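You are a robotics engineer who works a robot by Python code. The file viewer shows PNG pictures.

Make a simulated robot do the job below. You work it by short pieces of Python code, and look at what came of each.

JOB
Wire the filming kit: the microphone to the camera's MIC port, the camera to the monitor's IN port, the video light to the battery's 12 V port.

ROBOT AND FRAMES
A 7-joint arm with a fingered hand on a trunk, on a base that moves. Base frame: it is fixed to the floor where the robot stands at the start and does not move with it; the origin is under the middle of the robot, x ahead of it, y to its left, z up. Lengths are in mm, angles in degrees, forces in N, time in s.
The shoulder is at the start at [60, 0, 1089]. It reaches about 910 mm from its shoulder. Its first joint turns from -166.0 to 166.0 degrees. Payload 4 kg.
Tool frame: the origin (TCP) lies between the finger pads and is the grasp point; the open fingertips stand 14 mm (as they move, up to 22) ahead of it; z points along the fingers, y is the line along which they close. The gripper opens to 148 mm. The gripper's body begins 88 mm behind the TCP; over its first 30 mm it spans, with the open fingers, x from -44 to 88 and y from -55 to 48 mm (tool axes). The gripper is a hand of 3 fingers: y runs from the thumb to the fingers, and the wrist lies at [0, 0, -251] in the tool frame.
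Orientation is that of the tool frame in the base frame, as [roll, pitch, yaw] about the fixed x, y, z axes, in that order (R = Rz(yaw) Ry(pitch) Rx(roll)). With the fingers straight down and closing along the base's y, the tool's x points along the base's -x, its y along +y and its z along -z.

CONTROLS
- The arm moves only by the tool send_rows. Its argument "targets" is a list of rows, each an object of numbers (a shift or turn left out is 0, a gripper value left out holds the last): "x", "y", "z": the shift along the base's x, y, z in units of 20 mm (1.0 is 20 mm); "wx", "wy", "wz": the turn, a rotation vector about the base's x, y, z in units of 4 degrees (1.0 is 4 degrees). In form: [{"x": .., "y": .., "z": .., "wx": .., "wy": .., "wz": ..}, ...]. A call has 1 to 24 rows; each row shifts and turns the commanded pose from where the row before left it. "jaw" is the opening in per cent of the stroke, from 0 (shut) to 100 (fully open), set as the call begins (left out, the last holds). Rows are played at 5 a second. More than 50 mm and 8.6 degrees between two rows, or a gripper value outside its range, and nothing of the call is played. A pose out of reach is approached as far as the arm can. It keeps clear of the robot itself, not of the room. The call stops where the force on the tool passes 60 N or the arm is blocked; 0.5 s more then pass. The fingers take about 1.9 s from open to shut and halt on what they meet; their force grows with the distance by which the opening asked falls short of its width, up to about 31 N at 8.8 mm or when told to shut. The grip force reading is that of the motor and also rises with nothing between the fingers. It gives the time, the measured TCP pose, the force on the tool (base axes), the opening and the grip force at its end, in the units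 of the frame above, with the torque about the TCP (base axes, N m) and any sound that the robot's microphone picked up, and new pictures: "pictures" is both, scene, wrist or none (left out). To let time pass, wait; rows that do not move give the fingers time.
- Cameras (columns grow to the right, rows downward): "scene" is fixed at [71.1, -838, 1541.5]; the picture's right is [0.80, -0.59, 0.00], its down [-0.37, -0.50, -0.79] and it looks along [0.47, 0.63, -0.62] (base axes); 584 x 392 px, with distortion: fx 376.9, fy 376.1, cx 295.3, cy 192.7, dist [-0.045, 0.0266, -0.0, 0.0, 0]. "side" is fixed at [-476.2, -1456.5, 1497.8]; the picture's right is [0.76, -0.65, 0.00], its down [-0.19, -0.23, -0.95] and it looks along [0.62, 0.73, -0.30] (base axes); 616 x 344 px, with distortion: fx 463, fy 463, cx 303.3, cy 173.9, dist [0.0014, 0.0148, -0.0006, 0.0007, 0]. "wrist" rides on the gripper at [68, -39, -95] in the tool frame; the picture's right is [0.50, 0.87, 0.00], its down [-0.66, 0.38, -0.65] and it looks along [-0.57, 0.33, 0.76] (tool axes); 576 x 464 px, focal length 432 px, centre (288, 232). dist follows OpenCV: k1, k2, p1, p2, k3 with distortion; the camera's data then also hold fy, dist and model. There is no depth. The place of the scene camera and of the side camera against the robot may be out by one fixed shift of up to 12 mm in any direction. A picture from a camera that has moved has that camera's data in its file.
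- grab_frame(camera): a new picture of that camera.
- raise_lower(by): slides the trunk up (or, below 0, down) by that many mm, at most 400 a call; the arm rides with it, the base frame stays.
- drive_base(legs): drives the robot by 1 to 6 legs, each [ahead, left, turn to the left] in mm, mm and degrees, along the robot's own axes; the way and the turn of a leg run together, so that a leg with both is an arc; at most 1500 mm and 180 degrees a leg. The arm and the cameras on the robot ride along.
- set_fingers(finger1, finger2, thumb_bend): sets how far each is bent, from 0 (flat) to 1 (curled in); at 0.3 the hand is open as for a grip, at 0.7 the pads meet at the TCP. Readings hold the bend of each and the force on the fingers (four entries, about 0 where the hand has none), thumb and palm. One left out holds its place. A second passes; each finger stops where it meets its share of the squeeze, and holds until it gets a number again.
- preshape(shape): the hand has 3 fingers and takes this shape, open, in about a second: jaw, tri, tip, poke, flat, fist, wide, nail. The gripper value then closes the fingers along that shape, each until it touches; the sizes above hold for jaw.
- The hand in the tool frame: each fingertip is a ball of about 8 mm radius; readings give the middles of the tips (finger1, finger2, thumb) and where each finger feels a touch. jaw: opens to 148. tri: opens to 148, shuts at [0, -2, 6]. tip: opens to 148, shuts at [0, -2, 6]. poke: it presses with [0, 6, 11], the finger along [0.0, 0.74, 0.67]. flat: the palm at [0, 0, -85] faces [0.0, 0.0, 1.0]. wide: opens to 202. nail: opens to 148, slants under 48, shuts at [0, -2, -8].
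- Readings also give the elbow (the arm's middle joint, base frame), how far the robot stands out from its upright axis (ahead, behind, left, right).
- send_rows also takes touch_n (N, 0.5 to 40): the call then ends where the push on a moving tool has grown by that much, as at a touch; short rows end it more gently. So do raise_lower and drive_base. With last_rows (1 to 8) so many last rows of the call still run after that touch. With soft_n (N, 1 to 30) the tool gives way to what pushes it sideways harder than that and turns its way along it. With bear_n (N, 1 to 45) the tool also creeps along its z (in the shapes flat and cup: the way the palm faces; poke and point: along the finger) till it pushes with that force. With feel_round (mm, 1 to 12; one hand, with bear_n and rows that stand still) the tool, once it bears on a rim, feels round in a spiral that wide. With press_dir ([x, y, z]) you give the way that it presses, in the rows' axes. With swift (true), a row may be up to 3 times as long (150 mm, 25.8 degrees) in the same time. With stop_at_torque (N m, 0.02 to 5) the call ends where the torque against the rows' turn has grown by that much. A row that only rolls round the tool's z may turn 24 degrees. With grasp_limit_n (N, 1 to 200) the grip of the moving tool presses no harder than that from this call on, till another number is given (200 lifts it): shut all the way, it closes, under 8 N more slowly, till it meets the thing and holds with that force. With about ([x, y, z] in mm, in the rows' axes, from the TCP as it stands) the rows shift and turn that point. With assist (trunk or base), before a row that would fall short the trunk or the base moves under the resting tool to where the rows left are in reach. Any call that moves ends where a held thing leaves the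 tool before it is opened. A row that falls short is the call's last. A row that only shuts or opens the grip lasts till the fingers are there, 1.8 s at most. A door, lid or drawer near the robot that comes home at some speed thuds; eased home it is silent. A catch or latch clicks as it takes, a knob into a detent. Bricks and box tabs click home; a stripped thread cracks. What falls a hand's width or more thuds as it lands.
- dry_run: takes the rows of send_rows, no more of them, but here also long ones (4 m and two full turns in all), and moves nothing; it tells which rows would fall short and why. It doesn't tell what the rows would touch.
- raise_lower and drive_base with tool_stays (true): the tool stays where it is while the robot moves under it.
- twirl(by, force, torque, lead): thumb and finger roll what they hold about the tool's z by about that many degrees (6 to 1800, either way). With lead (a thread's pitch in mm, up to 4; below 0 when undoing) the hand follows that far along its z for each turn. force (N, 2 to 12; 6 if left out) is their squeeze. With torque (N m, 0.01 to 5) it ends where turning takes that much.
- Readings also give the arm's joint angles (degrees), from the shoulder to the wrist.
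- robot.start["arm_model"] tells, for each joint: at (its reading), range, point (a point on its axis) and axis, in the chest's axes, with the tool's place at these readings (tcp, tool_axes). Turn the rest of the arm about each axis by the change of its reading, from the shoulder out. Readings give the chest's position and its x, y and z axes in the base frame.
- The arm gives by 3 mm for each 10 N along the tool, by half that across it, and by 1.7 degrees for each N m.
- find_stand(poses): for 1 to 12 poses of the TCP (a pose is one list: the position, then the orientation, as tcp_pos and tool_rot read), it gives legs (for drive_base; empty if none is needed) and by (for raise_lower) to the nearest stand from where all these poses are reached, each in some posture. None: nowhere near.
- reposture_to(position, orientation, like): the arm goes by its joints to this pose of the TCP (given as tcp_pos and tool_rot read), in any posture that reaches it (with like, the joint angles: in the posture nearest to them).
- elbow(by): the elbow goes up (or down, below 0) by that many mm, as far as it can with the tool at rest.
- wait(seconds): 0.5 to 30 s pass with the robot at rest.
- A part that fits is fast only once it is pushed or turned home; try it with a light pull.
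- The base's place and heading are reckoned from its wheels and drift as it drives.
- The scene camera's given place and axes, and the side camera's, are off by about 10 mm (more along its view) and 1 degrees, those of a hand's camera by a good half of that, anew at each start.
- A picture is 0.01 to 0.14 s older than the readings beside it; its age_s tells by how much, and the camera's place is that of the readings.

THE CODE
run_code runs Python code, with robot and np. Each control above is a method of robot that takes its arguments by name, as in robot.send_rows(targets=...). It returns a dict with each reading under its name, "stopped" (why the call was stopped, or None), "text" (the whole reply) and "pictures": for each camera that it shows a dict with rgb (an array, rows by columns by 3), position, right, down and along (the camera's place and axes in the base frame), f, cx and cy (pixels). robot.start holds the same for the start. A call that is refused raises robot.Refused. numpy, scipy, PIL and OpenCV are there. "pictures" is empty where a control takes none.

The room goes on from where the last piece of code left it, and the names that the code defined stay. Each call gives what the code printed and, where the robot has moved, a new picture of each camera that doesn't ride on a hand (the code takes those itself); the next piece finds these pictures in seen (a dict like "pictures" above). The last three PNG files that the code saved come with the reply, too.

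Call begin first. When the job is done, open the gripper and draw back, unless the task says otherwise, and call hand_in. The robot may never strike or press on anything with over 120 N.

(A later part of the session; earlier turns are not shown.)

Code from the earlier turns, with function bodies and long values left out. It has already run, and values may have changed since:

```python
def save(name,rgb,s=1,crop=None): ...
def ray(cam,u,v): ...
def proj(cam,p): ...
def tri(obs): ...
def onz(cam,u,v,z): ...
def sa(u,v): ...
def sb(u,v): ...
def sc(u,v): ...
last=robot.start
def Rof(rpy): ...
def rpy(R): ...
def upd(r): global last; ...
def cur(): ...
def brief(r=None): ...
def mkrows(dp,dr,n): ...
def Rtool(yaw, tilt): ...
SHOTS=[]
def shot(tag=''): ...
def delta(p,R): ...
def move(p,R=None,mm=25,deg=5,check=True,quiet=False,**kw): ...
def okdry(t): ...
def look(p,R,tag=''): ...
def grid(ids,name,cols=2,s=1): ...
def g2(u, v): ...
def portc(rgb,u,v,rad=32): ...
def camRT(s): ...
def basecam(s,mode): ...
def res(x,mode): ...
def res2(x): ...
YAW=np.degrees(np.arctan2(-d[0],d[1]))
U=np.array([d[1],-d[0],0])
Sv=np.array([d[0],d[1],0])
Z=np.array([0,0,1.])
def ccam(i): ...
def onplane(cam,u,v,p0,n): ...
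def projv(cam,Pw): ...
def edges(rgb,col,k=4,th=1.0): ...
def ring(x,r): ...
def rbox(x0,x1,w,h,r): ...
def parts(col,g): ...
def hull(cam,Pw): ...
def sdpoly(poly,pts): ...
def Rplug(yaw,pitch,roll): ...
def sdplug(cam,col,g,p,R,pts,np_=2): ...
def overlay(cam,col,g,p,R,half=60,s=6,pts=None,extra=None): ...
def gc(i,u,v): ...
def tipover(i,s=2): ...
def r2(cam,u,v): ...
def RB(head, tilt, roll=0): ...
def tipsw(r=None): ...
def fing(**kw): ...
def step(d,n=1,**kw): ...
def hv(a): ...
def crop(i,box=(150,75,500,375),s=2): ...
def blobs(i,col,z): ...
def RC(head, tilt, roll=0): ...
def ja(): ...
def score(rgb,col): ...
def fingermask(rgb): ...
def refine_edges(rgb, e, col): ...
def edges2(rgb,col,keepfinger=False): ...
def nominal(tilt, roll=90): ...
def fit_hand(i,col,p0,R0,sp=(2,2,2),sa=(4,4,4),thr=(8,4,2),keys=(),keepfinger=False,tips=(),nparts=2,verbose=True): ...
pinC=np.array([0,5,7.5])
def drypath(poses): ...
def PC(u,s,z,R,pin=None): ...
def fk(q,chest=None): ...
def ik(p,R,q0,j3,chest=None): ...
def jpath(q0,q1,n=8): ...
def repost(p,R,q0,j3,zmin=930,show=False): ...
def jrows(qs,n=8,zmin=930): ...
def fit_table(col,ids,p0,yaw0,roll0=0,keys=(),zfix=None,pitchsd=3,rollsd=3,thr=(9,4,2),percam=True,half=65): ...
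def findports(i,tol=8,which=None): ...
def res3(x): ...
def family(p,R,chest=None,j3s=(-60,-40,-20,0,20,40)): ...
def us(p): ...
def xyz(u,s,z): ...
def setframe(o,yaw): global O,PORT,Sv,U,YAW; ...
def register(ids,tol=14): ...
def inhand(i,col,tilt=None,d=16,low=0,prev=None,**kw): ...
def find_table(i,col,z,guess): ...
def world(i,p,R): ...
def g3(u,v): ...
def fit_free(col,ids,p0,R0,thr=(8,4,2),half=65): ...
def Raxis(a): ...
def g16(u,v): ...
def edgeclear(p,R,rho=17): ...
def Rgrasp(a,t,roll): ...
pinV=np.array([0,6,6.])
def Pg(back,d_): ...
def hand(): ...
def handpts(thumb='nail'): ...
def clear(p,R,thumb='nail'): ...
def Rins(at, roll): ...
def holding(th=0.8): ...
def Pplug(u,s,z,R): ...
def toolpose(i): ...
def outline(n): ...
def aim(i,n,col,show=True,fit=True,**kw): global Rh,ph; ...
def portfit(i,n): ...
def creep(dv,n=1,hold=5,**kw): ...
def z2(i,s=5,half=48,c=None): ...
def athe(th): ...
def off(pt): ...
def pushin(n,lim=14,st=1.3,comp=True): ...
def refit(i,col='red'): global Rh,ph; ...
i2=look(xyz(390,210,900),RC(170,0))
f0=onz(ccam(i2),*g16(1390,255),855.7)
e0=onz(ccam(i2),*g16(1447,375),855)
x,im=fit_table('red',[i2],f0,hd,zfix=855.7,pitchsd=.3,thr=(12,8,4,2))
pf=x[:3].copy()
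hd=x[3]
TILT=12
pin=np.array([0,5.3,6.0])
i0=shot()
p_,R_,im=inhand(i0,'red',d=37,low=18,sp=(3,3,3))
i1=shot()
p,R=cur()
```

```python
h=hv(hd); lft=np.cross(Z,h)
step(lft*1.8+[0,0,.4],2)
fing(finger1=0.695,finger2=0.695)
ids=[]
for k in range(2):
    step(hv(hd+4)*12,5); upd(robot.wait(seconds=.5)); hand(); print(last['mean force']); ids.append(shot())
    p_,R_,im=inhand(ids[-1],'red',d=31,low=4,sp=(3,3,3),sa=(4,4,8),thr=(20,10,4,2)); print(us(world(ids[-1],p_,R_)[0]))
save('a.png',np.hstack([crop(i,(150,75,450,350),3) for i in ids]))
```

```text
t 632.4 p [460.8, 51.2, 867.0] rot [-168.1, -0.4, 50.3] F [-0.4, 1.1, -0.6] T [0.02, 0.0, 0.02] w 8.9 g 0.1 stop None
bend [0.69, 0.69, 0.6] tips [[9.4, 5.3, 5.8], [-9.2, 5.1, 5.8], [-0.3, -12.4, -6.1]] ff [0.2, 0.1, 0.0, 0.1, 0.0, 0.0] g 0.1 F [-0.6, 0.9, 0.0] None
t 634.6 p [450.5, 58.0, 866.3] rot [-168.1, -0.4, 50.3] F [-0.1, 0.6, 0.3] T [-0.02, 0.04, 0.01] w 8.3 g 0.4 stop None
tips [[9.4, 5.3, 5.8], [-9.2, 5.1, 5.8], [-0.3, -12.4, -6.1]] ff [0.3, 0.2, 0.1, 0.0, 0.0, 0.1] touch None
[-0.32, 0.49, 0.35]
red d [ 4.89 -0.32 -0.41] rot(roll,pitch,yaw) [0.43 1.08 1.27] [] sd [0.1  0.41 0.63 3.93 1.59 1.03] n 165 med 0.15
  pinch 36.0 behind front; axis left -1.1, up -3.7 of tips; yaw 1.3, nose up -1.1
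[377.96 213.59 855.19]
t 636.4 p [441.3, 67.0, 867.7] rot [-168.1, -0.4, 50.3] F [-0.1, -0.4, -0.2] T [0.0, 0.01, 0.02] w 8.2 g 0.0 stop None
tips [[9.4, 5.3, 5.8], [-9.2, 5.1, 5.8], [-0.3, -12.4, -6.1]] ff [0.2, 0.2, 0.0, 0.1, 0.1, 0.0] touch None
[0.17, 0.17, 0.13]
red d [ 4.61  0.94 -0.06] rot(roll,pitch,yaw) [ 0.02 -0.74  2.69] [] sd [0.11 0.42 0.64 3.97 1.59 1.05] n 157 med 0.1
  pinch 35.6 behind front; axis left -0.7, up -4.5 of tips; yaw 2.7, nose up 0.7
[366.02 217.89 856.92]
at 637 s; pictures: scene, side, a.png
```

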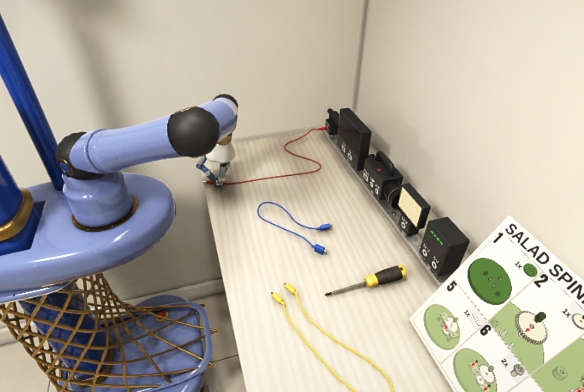

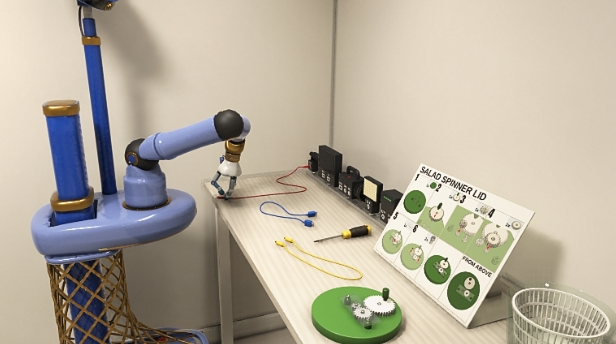

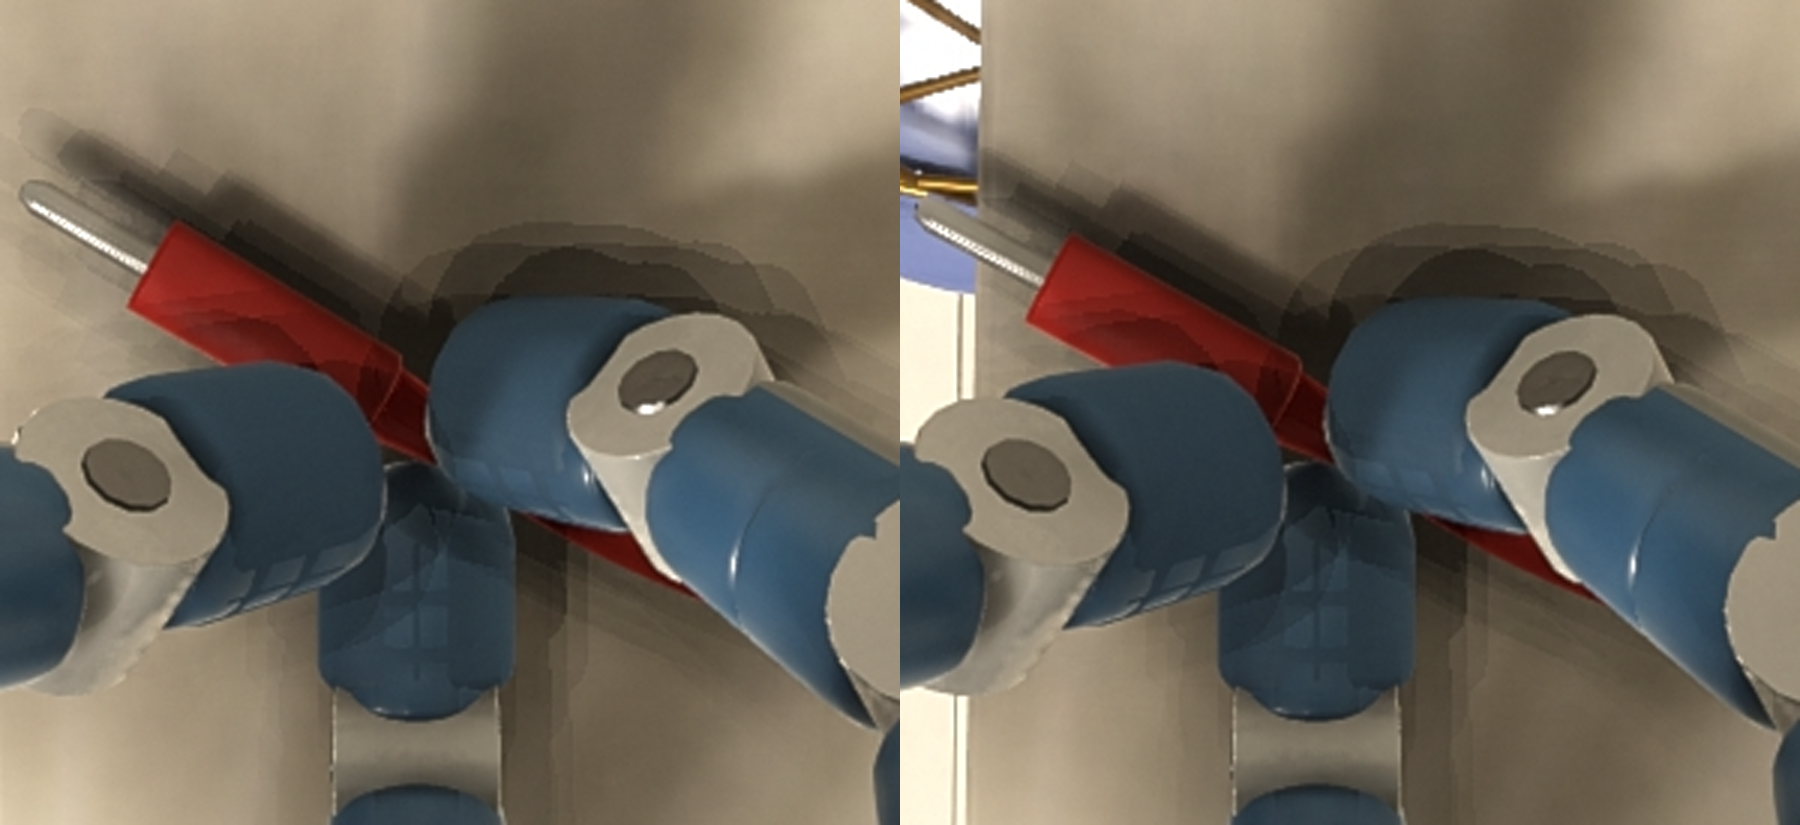

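```python
ids=[]; prev=(p_,R_)
for hh,dd in ((146,12),(150,12),(154,12)):
    p,R=cur(); g=p+R@pin; g[2]=860.0; R2=RC(hh,TILT)
    move(g+hv(hh)*dd-R2@pin,R2,mm=2.5,quiet=True); upd(robot.wait(seconds=.5)); hand(); ids.append(shot())
    p_,R_,im=inhand(ids[-1],'red',prev=prev,sp=(3,3,3),sa=(4,8,8),thr=(20,10,4,2)); prev=(p_,R_); p,R=cur(); print(us(world(ids[-1],p_,R_)[0]),'fork',us(p+R@pin))
save('a.png',np.hstack([crop(i,(120,75,420,350),2) for i in ids]))
```

```text
tips [[9.3, 4.9, 5.8], [-9.2, 5.1, 5.8], [-0.3, -12.4, -6.1]] ff [0.5, 0.3, 0.0, 0.0, 0.0, 0.1] touch [[4.2, 7.3, 13.0], None, None]
red d [-0.24 -1.35  1.79] rot(roll,pitch,yaw) [ 0.09 -6.24 -4.16] [] sd [0.2  0.37 0.57 3.95 1.93 1.26] n 150 med 0.13
  pinch 34.7 behind front; axis left 0.4, up -6.5 of tips; yaw -1.5, nose up 7.0
[356.07 219.18 857.2 ] fork [390.1  209.23 859.45]
tips [[8.7, 5.9, 6.2], [-8.2, 4.8, 5.8], [-0.3, -12.4, -6.1]] ff [0.2, 0.1, 0.2, 0.0, 0.0, 0.0] touch None
red d [-0.46 -0.15  0.03] rot(roll,pitch,yaw) [-0.05  0.66  2.71] [] sd [0.17 0.37 0.56 3.97 2.34 1.45] n 150 med 0.15
  pinch 34.6 behind front; axis left -1.2, up -5.9 of tips; yaw 1.2, nose up 6.3
[344.63 217.04 858.19] fork [378.87 209.69 860.22]
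tips [[8.5, 4.7, 6.1], [-8.3, 4.3, 6.7], [-0.3, -12.4, -6.1]] ff [0.1, 0.6, 0.0, 0.0, 0.0, 0.0] touch [None, [-4.0, 8.9, 14.4], None]
red d [ 0.56 -1.07 -2.35] rot(roll,pitch,yaw) [-0.24  2.19 -3.95] [] sd [0.2  0.15 0.33 3.8  2.89 1.67] n 145 med 0.07
  pinch 34.6 behind front; axis left 0.0, up -6.6 of tips; yaw -2.7, nose up 4.1
[329.86 218.43 855.53] fork [365.26 212.51 859.82]
at 643 s; pictures: scene, side, a.png
```

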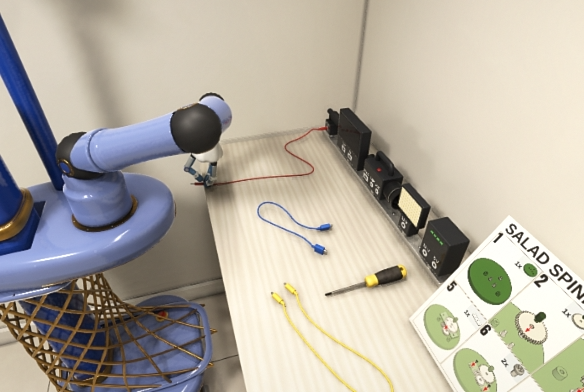

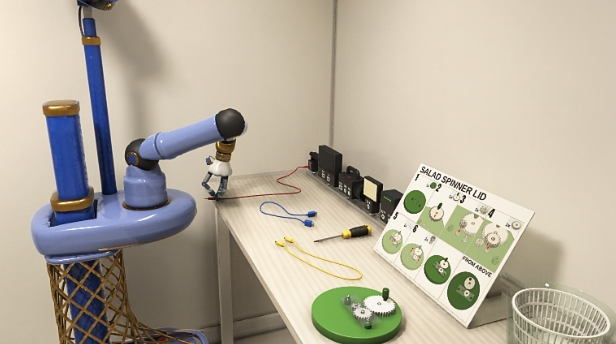

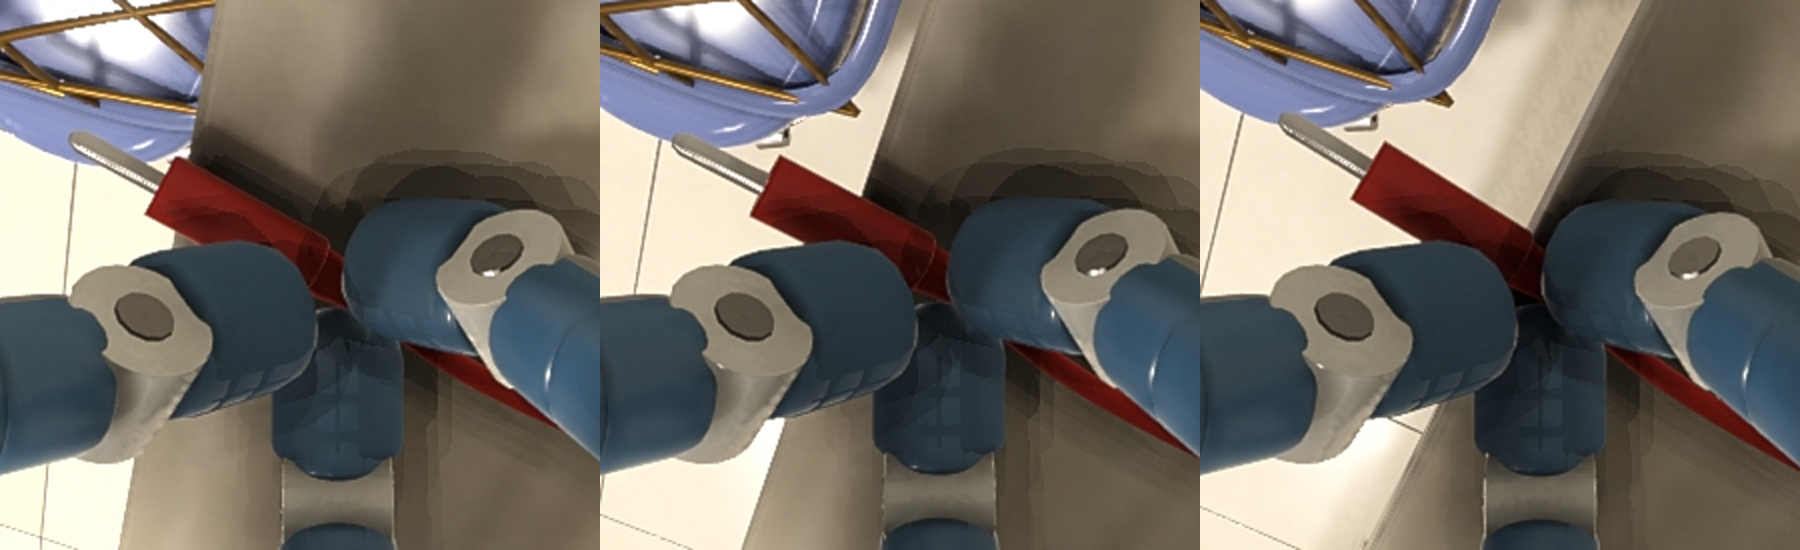

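```python
ids=[]
for hh,dd in ((156,6),(156,6),(156,5)):
    p,R=cur(); g=p+R@pin; g[2]=859.8; R2=RC(hh,TILT)
    move(g+hv(hh)*dd-R2@pin,R2,mm=1.5,quiet=True); upd(robot.wait(seconds=.5)); hand(); ids.append(shot())
    p,R=cur(); print('fork',us(p+R@pin))
save('a.png',np.hstack([crop(i,(120,75,420,350),2) for i in ids]))
```

```text
tips [[9.0, 4.8, 6.6], [-7.3, 4.8, 6.2], [-0.3, -12.4, -6.1]] ff [0.2, 0.6, 0.1, 0.0, 0.1, 0.1] touch [None, [-4.8, 7.6, 13.5], None]
fork [357.83 214.86 859.83]
tips [[9.0, 4.8, 6.6], [-8.9, 4.3, 6.1], [-0.3, -12.4, -6.1]] ff [0.0, 0.1, 0.0, 0.1, 0.1, 0.0] touch None
fork [353.11 215.36 858.93]
tips [[9.0, 4.8, 6.6], [-8.9, 4.3, 6.1], [-0.3, -12.4, -6.1]] ff [0.0, 0.0, 0.1, 0.0, 0.1, 0.0] touch None
fork [349.46 215.01 860.24]
at 650 s; pictures: scene, side, a.png
```

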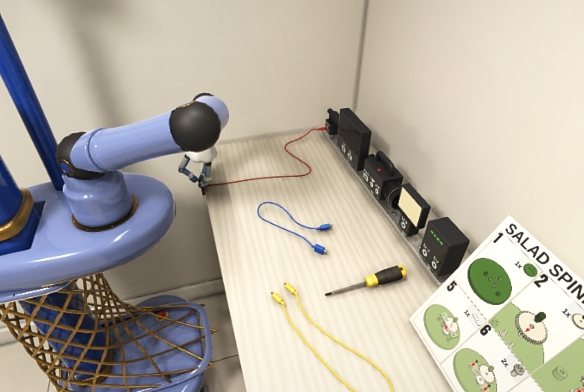

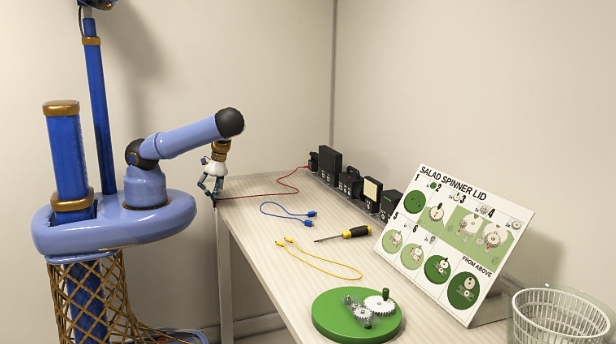

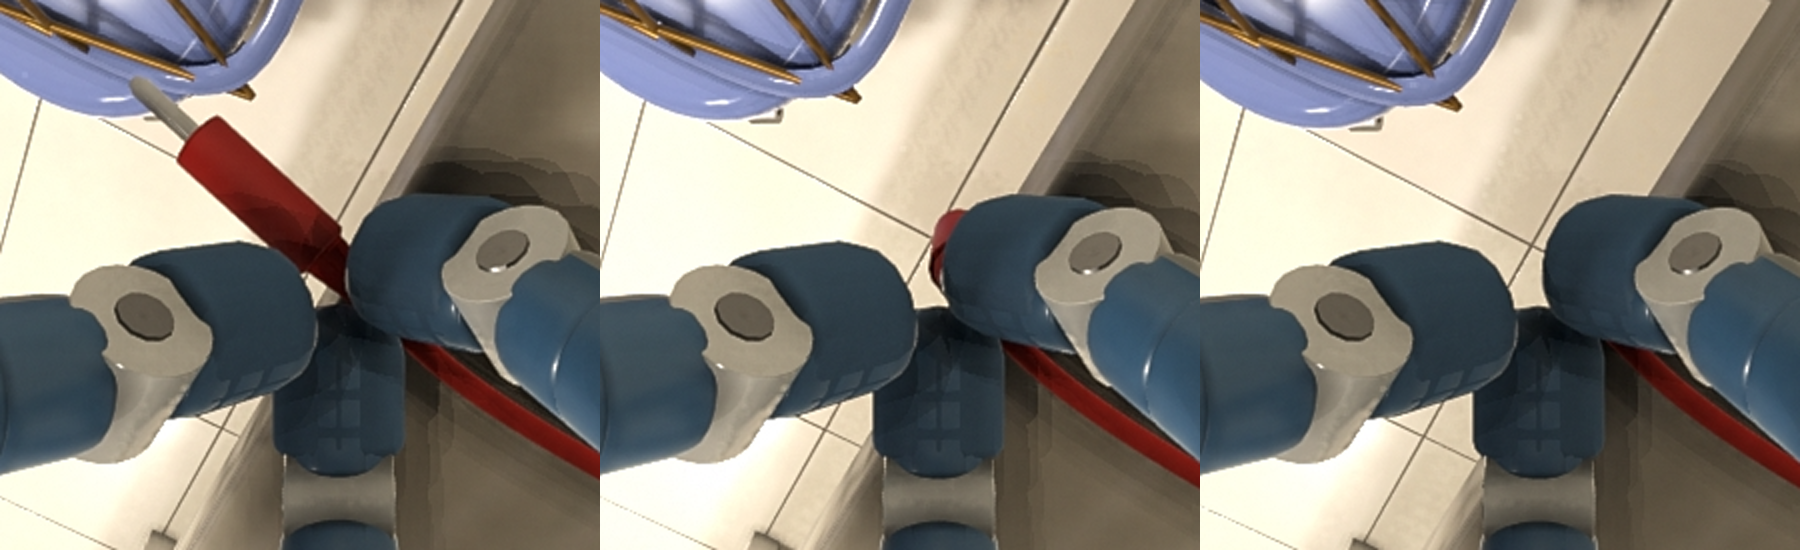

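```python
step([0,0,6],3)
fing(finger1=0.6,finger2=0.6)
step([0,0,20],3)
move(xyz(335,222,880)-RC(156,0)@pinC,RC(156,0)); upd(robot.wait(seconds=.7)); i1=shot(); ja()
move(xyz(328,228,880)-RC(205,0)@pinC,RC(205,0)); upd(robot.wait(seconds=.7)); i2=shot(); ja()
grid([i1,i2],'a.png',2,1.6)
```

```text
t 650.5 p [395.1, 91.2, 873.0] rot [-168.1, -0.2, 66.0] F [0.4, -0.4, -0.4] T [-0.01, -0.03, 0.02] w 7.6 g 0.0 stop None
bend [0.6, 0.6, 0.6] tips [[22.9, 13.0, 6.6], [-21.8, 12.9, 6.2], [-0.3, -12.4, -6.1]] ff [0.0, 0.1, 0.0, 0.0, 0.0, 0.1] g 0.1 F [-0.6, 0.3, -0.3] None
t 652.2 p [394.8, 91.9, 894.2] rot [-168.1, -0.2, 66.0] F [-0.2, 0.2, 0.2] T [0.03, 0.0, -0.01] w 21.5 g 0.0 stop None
t 653.3 p [383.2, 101.3, 885.9] rot [-179.9, -0.1, 66.0] F [-0.6, -0.2, -0.1] T [-0.01, 0.03, -0.04] w 21.5 g 0.1 stop None
J [40.7, 59.6, 89.6, 143.0, 109.3, -65.8, -77.0] elbow [ 337.86  -81.25 1261.1 ]
t 656.4 p [379.7, 105.4, 889.4] rot [-179.9, -0.2, 114.7] F [0.0, -0.9, -0.5] T [-0.04, -0.02, -0.01] w 21.5 g 0.0 stop None
J [39.8, 65.6, 92.5, 143.3, 107.3, -71.9, -122.4] elbow [ 353.93  -85.88 1229.9 ]
at 657 s; pictures: scene, side, a.png
```

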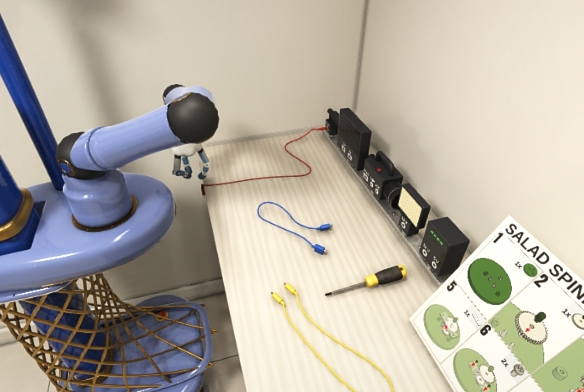

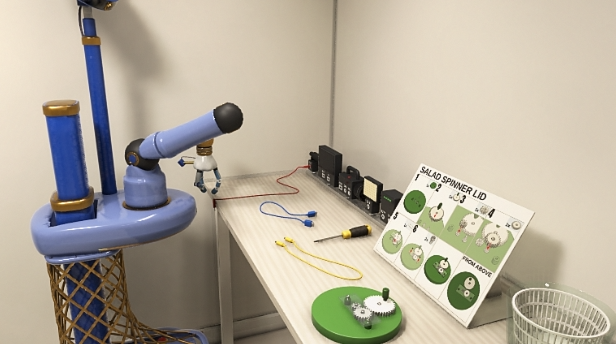

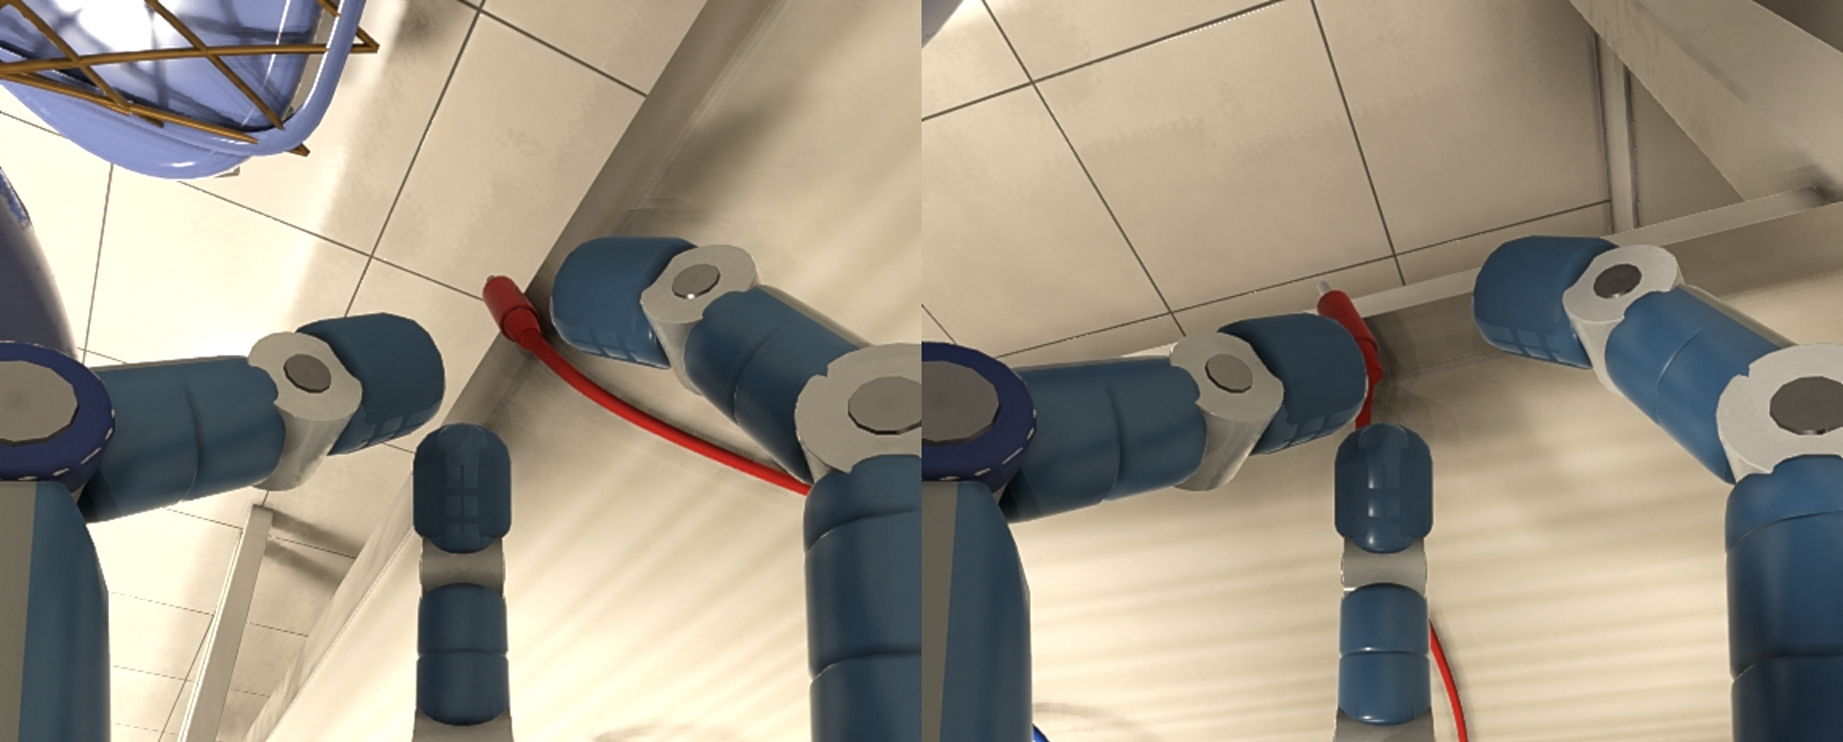

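```python
fr=tri([(ccam(i1),*g16(497,288)),(ccam(i2),*g16(1330,300))]); en=tri([(ccam(i1),*g16(532,342)),(ccam(i2),*g16(1374,378))])
print(us(fr[0]),fr[1],us(en[0]),en[1])
pw,Rw,im=fit_free('red',[i1,i2],fr[0],Raxis(fr[0]-en[0]))
print('mid',us(pw-19*Rw[:,0]),'end',us(pw-35.4*Rw[:,0]))
save('a.png',np.hstack(im))
a=Rw[:,0]
for t in (30,36,42,50):
  for back,dd in ((19,5),(14,5)):
    best=max(range(-45,46,3),key=lambda ro:edgeclear(pw-back*a-dd*Rgrasp(a,t,ro)[1]-Rgrasp(a,t,ro)[0]@pinV,Rgrasp(a,t,ro)[0]).min())
    R,uv=Rgrasp(a,t,best); p=pw-back*a-dd*uv-R@pinV
    print(t,back,best,edgeclear(p,R),'wrist',us(p-251*R[:,2]),'cam',us(p+R@[88,-55,-88]))
```

```text
[350.19 202.65 817.75] [[0.6, 2.0], [0.8, -1.9]] [350.5  215.68 856.12] [[0.3, 1.1], [0.4, -1.0]]
red us [351.18 203.16 819.53] head -105.1 droop 71.4 off [-0.4  0.4 -0.3  0.4 -0.4  0.4] n [70, 63]
mid [350.77 209.21 837.54] end [350.42 214.43 853.08]
30 19 -45 [24.6 -5.2] wrist [ 513.73  111.58 1004.17] cam [373.09  77.95 876.  ]
30 14 -45 [24.5 -7.2] wrist [513.84 109.99 999.43] cam [373.2   76.36 871.26]
36 19 -45 [24.6 -4.5] wrist [ 502.63  127.64 1022.69] cam [372.84  81.69 887.11]
36 14 -45 [24.4 -6.4] wrist [ 502.74  126.05 1017.95] cam [372.95  80.1  882.37]
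42 19 -45 [24.5 -4.1] wrist [ 489.82  144.63 1039.16] cam [371.66  86.17 897.89]
42 14 -45 [24.3 -5.6] wrist [ 489.93  143.04 1034.42] cam [371.77  84.57 893.15]
50 19 -45 [24.2 -2.9] wrist [ 470.34  168.4  1057.65] cam [368.69  93.2  911.53]
50 14 -45 [24.1 -4.5] wrist [ 470.45  166.8  1052.91] cam [368.8   91.61 906.79]
at 657 s; pictures: a.png
```

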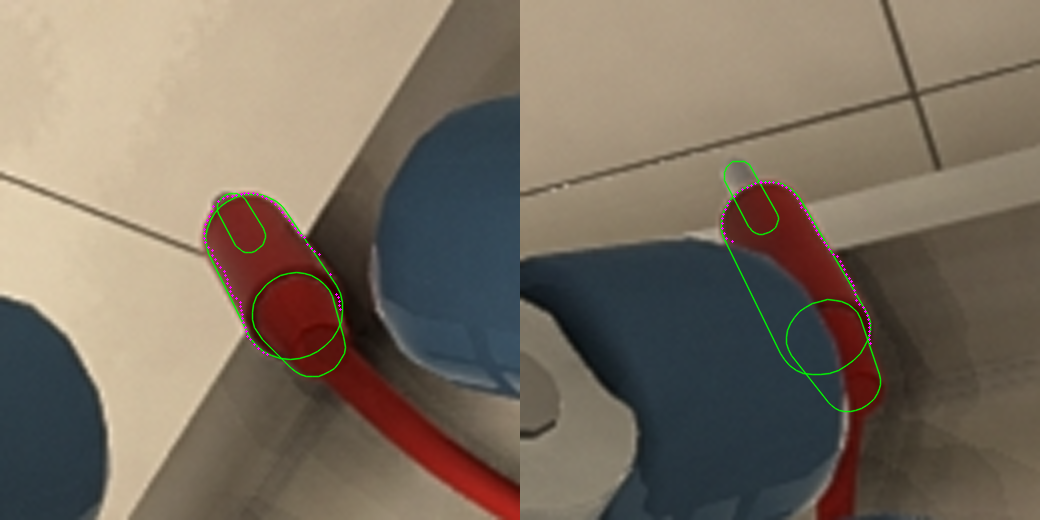

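```python
save('a.png',crop(i2,(250,90,576,260),4))
def onu(i,uv,u0=356.): return us(onplane(ccam(i),*uv,xyz(u0,0,0),U))
for q in [(1420,283),(1420,307),(1420,350),(1700,215),(1700,240),(1700,300)]: print(q,onu(i2,g16(*q)))
print([ (j['range']) for j in robot.start['arm_model']['joints']] if 'joints' in robot.start['arm_model'] else robot.start['arm_model'])
cp,cR=np.array(last['chest position']),np.array(last['chest axes']).T
Rg=RC(161,-57)
for du,ds in ((0,-330),(-100,-330),(-300,0),(-200,-200)):
    print(du,ds); family(xyz(352,205,800),Rg,(cp+du*U+ds*Sv,cR),(-40,0,40,80))
```

```text
(1420, 283) [356.   227.37 812.68]
(1420, 307) [356.   226.85 824.45]
(1420, 350) [356.   226.02 843.11]
(1700, 215) [356.   304.61 813.15]
(1700, 240) [356.   300.77 824.52]
(1700, 300) [356.   292.79 848.19]
{'at': [-8.17, -20.5, -50.03, 100.24, -15.58, 93.14, -130.87], 'range': [[-164.0, 164.0], [-84.0, 118.0], [-147.0, 147.0], [2.0, 147.0], [-164.0, 164.0], [-115.0, 115.0], [-172.0, 172.0]], 'point': [[60.0, 0.0, -161.7], [60.1, 0.0, 0.2], [25.1, -5.0, 94.8], [-30.9, -41.3, 323.7], [39.4, -115.1, 364.5], [205.4, -258.8, 376.5], [205.4, -258.8, 306.5]], 'axis': [[-0.0001, 0.0, -1.0], [-0.1422, 0.9898, 0.0], [-0.3466, -0.0498, 0.9367], [0.6192, 0.7379, 0.2683], [0.755, -0.6535, 0.0548], [0.6544, 0.7561, 0.0001], [0.0001, 0.0001, -1.0]], 'slides': [False, False, False, False, False, False, False], 'tcp': [205.4, -258.8, 125.8], 'tool_axes': [[-1.0, 0.0001, -0.0001], [0.0001, 1.0, 0.0001], [0.0001, 0.0001, -1.0]]}
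0 -330
-40 [-115.   70.  -40.  100.  -41.   30.  135.] err 0.0 elbow [ -20.   56. 1177.]
0 [-84.  60.   0. 100. -82.  57. 155.] err 0.0 elbow [ 127.   58. 1226.]
40 [ -54.   70.   40.  100. -107.   88.  153.] err 0.0 elbow [ 270.   27. 1177.]
80 [ -33.  107.   80.  100. -152.  122.  125.] err 0.0 elbow [344. -45. 985.]
-100 -330
-40 [-101.   71.  -40.   95.  -52.   25.  136.] err 0.0 elbow [ -46.   77. 1169.]
0 [-72.  61.   0.  95. -91.  53. 151.] err 0.0 elbow [  91.   48. 1217.]
40 [ -43.   71.   40.   95. -115.   82.  144.] err 0.0 elbow [ 219.   -9. 1169.]
80 [ -24.  105.   80.   95. -156.  110.  115.] err 0.0 elbow [276. -86. 994.]
-300 0
-40 [ -56.   66.  -40.  119. -172.   42. -136.] err 0.0 elbow [  -6.  332. 1198.]
0 [ -20.   55.    0.  119. -158.   51.  177.] err 0.0 elbow [  73.  180. 1254.]
40 [  16.   66.   40.  119. -157.   64.  139.] err 0.0 elbow [ 109.   14. 1198.]
80 [  45.  118.   80.  119. -175.   81.   77.] err 0.0 elbow [  30. -100.  924.]
-200 -200
-40 [ -86.   68.  -40.  111. -121.   21. -165.] err 0.0 elbow [ -62.  200. 1191.]
0 [ -53.   56.    0.  111. -119.   50.  167.] err 0.0 elbow [  77.  120. 1244.]
40 [ -19.   68.   40.  111. -132.   77.  146.] err 0.0 elbow [ 192.    8. 1191.]
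80 [   5.  112.   80.  111. -169.  104.  101.] err 0.0 elbow [ 207. -113.  957.]
at 657 s; pictures: a.png
```

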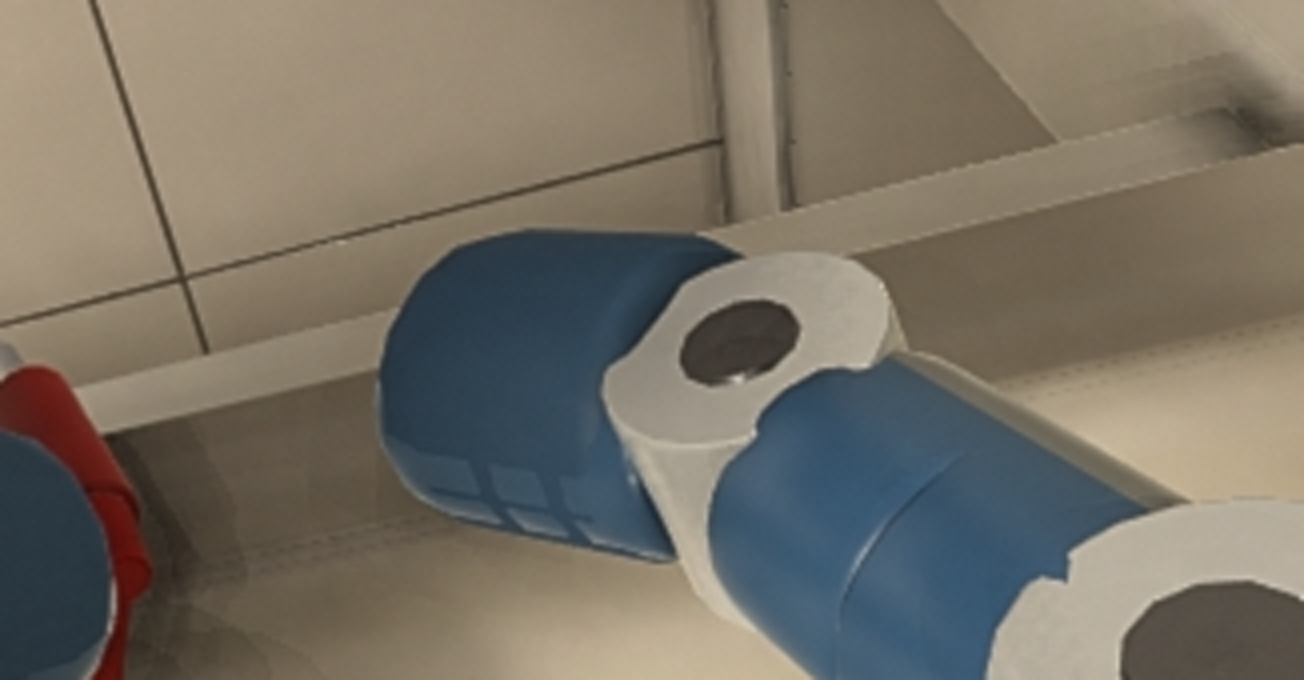

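```python
move(xyz(320,215,935),RC(175,0)); ja()
r=upd(robot.drive_base(legs=[[-80,-320,0]],tool_stays=True)); brief(); ja(); print(last['robot x, y, heading'],us(np.r_[last['robot x, y, heading'][:2],0]))
```

```text
t 658.7 p [372.7, 99.9, 934.7] rot [179.9, 0.3, 85.2] F [0.0, -0.4, -0.4] T [0.01, 0.02, 0.02] w 21.5 g 0.1 stop None
J [45.7, 58.5, 101.6, 142.6, 118.4, -72.2, -98.5] elbow [ 318.15  -98.69 1268.3 ]
t 665.9 p [372.9, 102.4, 934.9] rot [-179.9, 0.5, 85.4] F [-0.6, 0.0, -0.2] T [-0.02, -0.01, 0.03] w 21.5 g 0.1 stop None
J [-18.8, 66.2, 75.5, 78.3, 116.5, -82.2, -102.1] elbow [ 298.29 -105.2  1215.  ]
[-118.6, -212.4, -18.8] [ -42.86 -238.66    0.1 ]
at 666 s; pictures: scene, side
```

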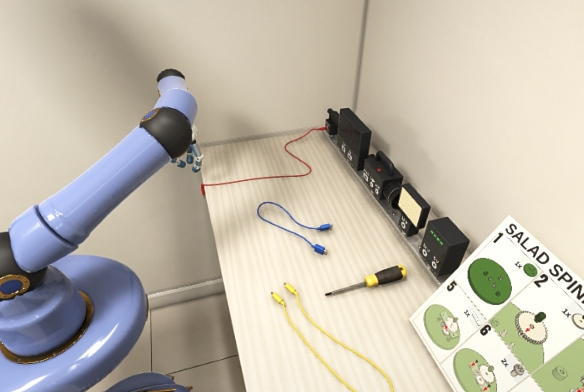

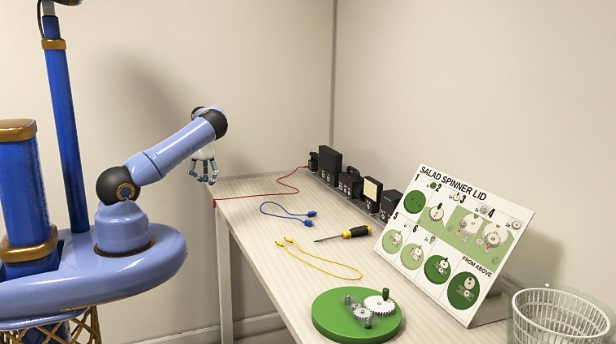

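```python
def Rface(a,t,up=None):
    up=-U if up is None else up
    a=a/np.linalg.norm(a); up=up-a*(up@a); up/=np.linalg.norm(up); t=np.radians(t)
    at=np.array([0,-np.cos(t),np.sin(t)]); ut=np.array([0,-np.sin(t),-np.cos(t)])
    return np.c_[a,up,np.cross(a,up)]@np.c_[at,ut,np.cross(at,ut)].T, up
a=Rw[:,0]; TILT=30
R,uv=Rface(a,TILT)
tg=pw-30*a+45*uv-R@pinV
drypath([(xyz(300,210,890),RC(161,-30)),(tg,R)])
move(xyz(300,210,890),RC(161,-30)); ja()
move(tg,R,mm=12,touch_n=4); ja(); upd(robot.wait(seconds=.6)); i1=shot()
p_,R_,im=inhand(i1,'red',d=30,low=45,sp=(4,4,4),sa=(4,6,4)); print(us(world(i1,p_,R_)[0]))
save('a.png',np.hstack([SHOTS[i1]['cam']['rgb'],im[:464]]),1.5)
```

```text
every row is in reach
t 667.7 p [350.7, 100.2, 889.6] rot [150.3, -0.5, 71.1] F [1.2, -1.0, -0.9] T [0.04, 0.0, -0.01] w 21.5 g 0.0 stop None
J [-28.5, 56.8, 60.7, 101.9, 92.8, -73.3, -55.5] elbow [ 256.53  -69.21 1258.  ]
t 669.9 p [349.9, 102.5, 844.7] rot [118.3, 18.9, 70.8] F [-0.4, -0.3, 1.2] T [-0.01, -0.04, 0.0] w 21.5 g 0.1 stop None
J [-54.5, 69.2, 40.1, 92.5, 78.8, -96.2, -50.4] elbow [ 182.31   42.85 1181.5 ]
red d [ 3.05 -4.29  5.9 ] rot(roll,pitch,yaw) [0.42 2.64 2.03] [] sd [0.29 0.51 1.17 3.97 3.02 1.36] n 119 med 0.12
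  pinch 34.6 behind front; axis left -5.5, up -37.5 of tips; yaw 2.0, nose up -2.6
[349.51 207.64 821.19]
at 671 s; pictures: scene, side
```

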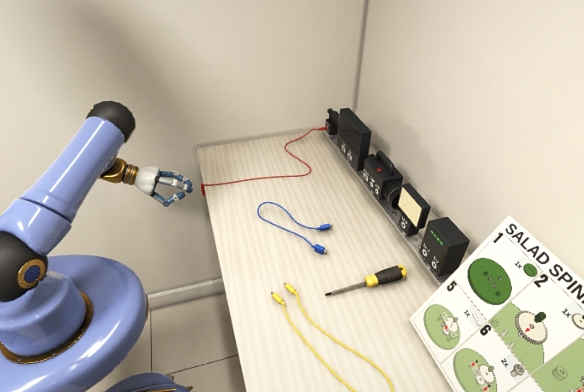

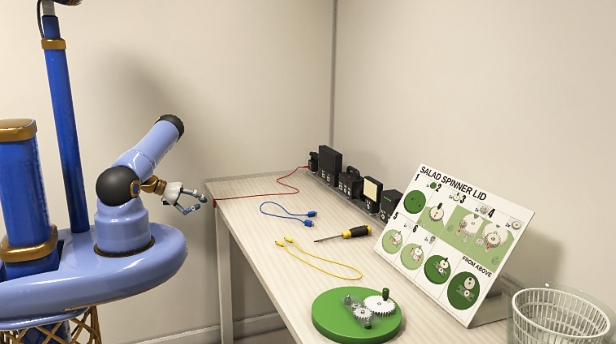

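```python
pw,Rw=world(i1,p_,R_); a=Rw[:,0]; R,uv=Rface(a,TILT)
move(pw-34*a+20*uv-R@pinV,R,mm=6,touch_n=3); ja(); upd(robot.wait(seconds=.6)); i2=shot()
p_,R_,im=inhand(i2,'red',d=36,low=18,sp=(4,4,4),sa=(4,6,4)); pw,Rw=world(i2,p_,R_); print(us(pw),us(pw-35.4*Rw[:,0]))
save('a.png',np.hstack([crop(i2,(130,40,430,340),3)[:880],im[:880]]))
```

```text
t 671.9 p [371.8, 102.3, 847.1] rot [116.0, 20.8, 71.0] F [0.0, -0.7, 0.0] T [0.04, 0.0, 0.01] w 21.5 g 0.0 stop None
J [-54.7, 69.8, 38.0, 89.8, 76.9, -95.6, -53.8] elbow [ 182.55   40.29 1177.7 ]
red d [ 2.6  -0.15  0.99] rot(roll,pitch,yaw) [ 0.11 -2.26 -0.88] [] sd [0.18 0.47 0.86 3.93 2.25 1.23] n 180 med 0.14
  pinch 37.9 behind front; axis left 0.4, up -18.5 of tips; yaw -0.9, nose up 2.3
[349.55 208.44 820.65] [348.56 220.44 853.94]
Traceback (most recent call last):
  File "code122", line 4, in <module>
    save('a.png',np.hstack([crop(i2,(130,40,430,340),3)[:880],im[:880]]))
                 ~~~~~~~~~^^^^^^^^^^^^^^^^^^^^^^^^^^^^^^^^^^^^^^^^^^^^^^
ValueError: all the input array dimensions except for the concatenation axis must match exactly, but along dimension 0, the array at index 0 has size 880 and the array at index 1 has size 850
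at 672 s; pictures: scene, side
```

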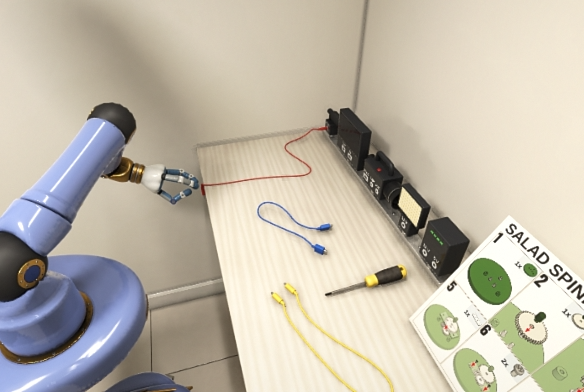

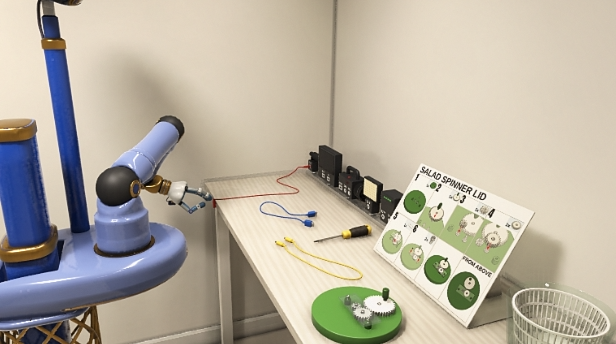

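```python
def hs(ims):
    h=max(i.shape[0] for i in ims); return np.hstack([np.pad(i,((0,h-i.shape[0]),(0,0),(0,0))) for i in ims])
save('a.png',hs([crop(i2,(130,40,430,340),3),im]))
print([onu(i2,q) for q in []])
```

```text
[]
at 672 s; pictures: a.png
```

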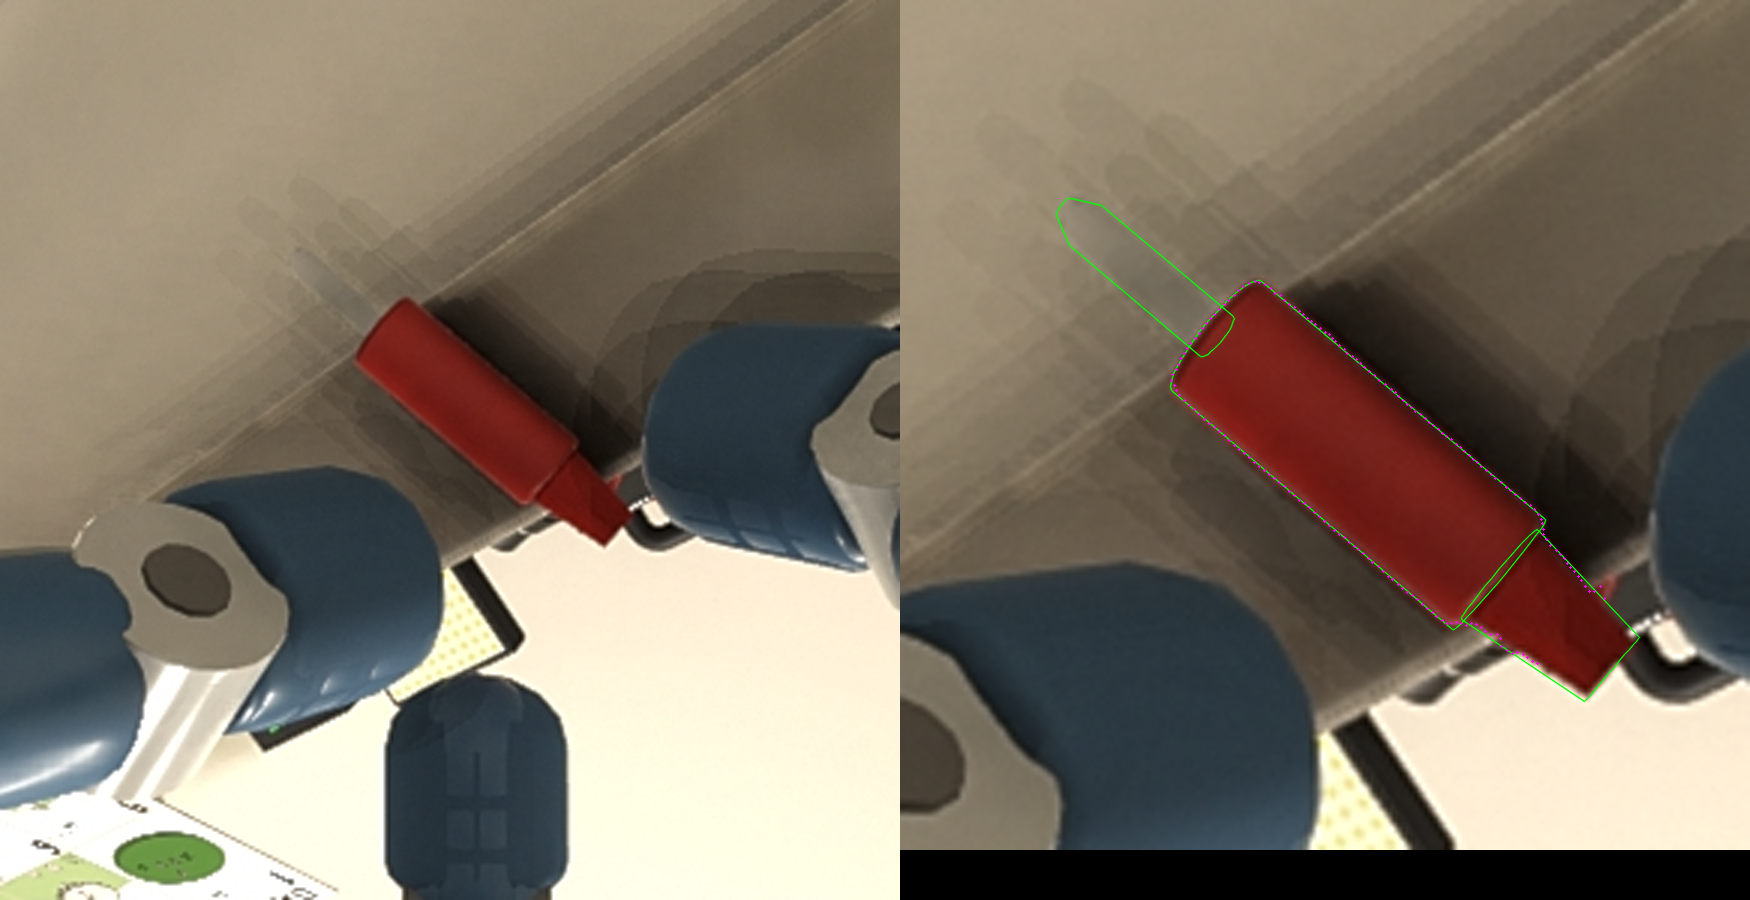

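```python
a=Rw[:,0].copy(); a-=U*(a@U); a/=np.linalg.norm(a); TILT=22; R,uv=Rface(a,TILT)
fing(finger1=0.672,finger2=0.672)
move(pw-30.5*a+12*uv-R@pinV,R,mm=4,touch_n=3); ja(); upd(robot.wait(seconds=.6)); i0=shot()
p_,R_,im=inhand(i0,'red',d=31,low=11,sp=(3,3,3),sa=(4,6,4))
step(-uv*10,14,touch_n=1.5); upd(robot.wait(seconds=.7)); print(last['mean force']); hand(); i1=shot()
p,R=cur(); print('V',us(p+R@pinV))
p_,R_,im=inhand(i1,'red',d=31,low=5,sp=(3,3,3),sa=(4,6,4)); print(us(world(i1,p_,R_)[0]))
save('a.png',im)
```

```text
bend [0.67, 0.67, 0.6] tips [[12.1, 6.5, 5.7], [-11.9, 5.9, 5.1], [-0.3, -12.4, -6.1]] ff [0.1, 0.1, 0.0, 0.1, 0.0, 0.1] g 0.0 F [0.1, 0.5, -0.5] None
t 674.3 p [382.3, 97.9, 845.5] rot [111.9, 20.1, 71.1] F [0.3, 0.0, -0.5] T [-0.03, -0.01, -0.01] w 10.6 g 0.1 stop None
J [-55.4, 70.5, 35.5, 90.3, 73.6, -96.0, -51.6] elbow [ 181.32   46.32 1172.4 ]
red d [ 0.06  0.18 -0.42] rot(roll,pitch,yaw) [-0.26  0.6   0.36] [] sd [0.12 0.52 0.87 3.78 1.67 1.01] n 157 med 0.25
  pinch 31.2 behind front; axis left -0.0, up -11.1 of tips; yaw 0.4, nose up -0.6
t 678.4 p [387.6, 96.4, 846.8] rot [111.8, 20.2, 71.1] F [-3.9, -0.1, 1.0] T [-0.02, -0.01, 0.03] w 10.3 g 1.9 stop stopped in row 14: the force on the tool changed by as much as was asked; the commanded pose now lies on the row's line, as far along as the tool got
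[-3.17, 0.32, 0.42]
tips [[13.8, 7.3, 6.5], [-11.9, 5.9, 5.1], [-0.3, -12.4, -6.1]] ff [3.0, 0.0, 0.0, 0.0, 0.0, 0.0] touch [[11.2, 10.2, 15.5], None, None]
V [345.46 220.02 848.43]
red d [0.42 0.36 1.32] rot(roll,pitch,yaw) [-0.23 -2.19 -3.3 ] [] sd [0.19 0.56 0.9  3.98 2.23 1.4 ] n 132 med 0.19
  pinch 31.2 behind front; axis left 2.2, up -4.9 of tips; yaw -3.3, nose up 2.2
[349.26 210.06 819.3 ]
at 679 s; pictures: scene, side, a.png
```

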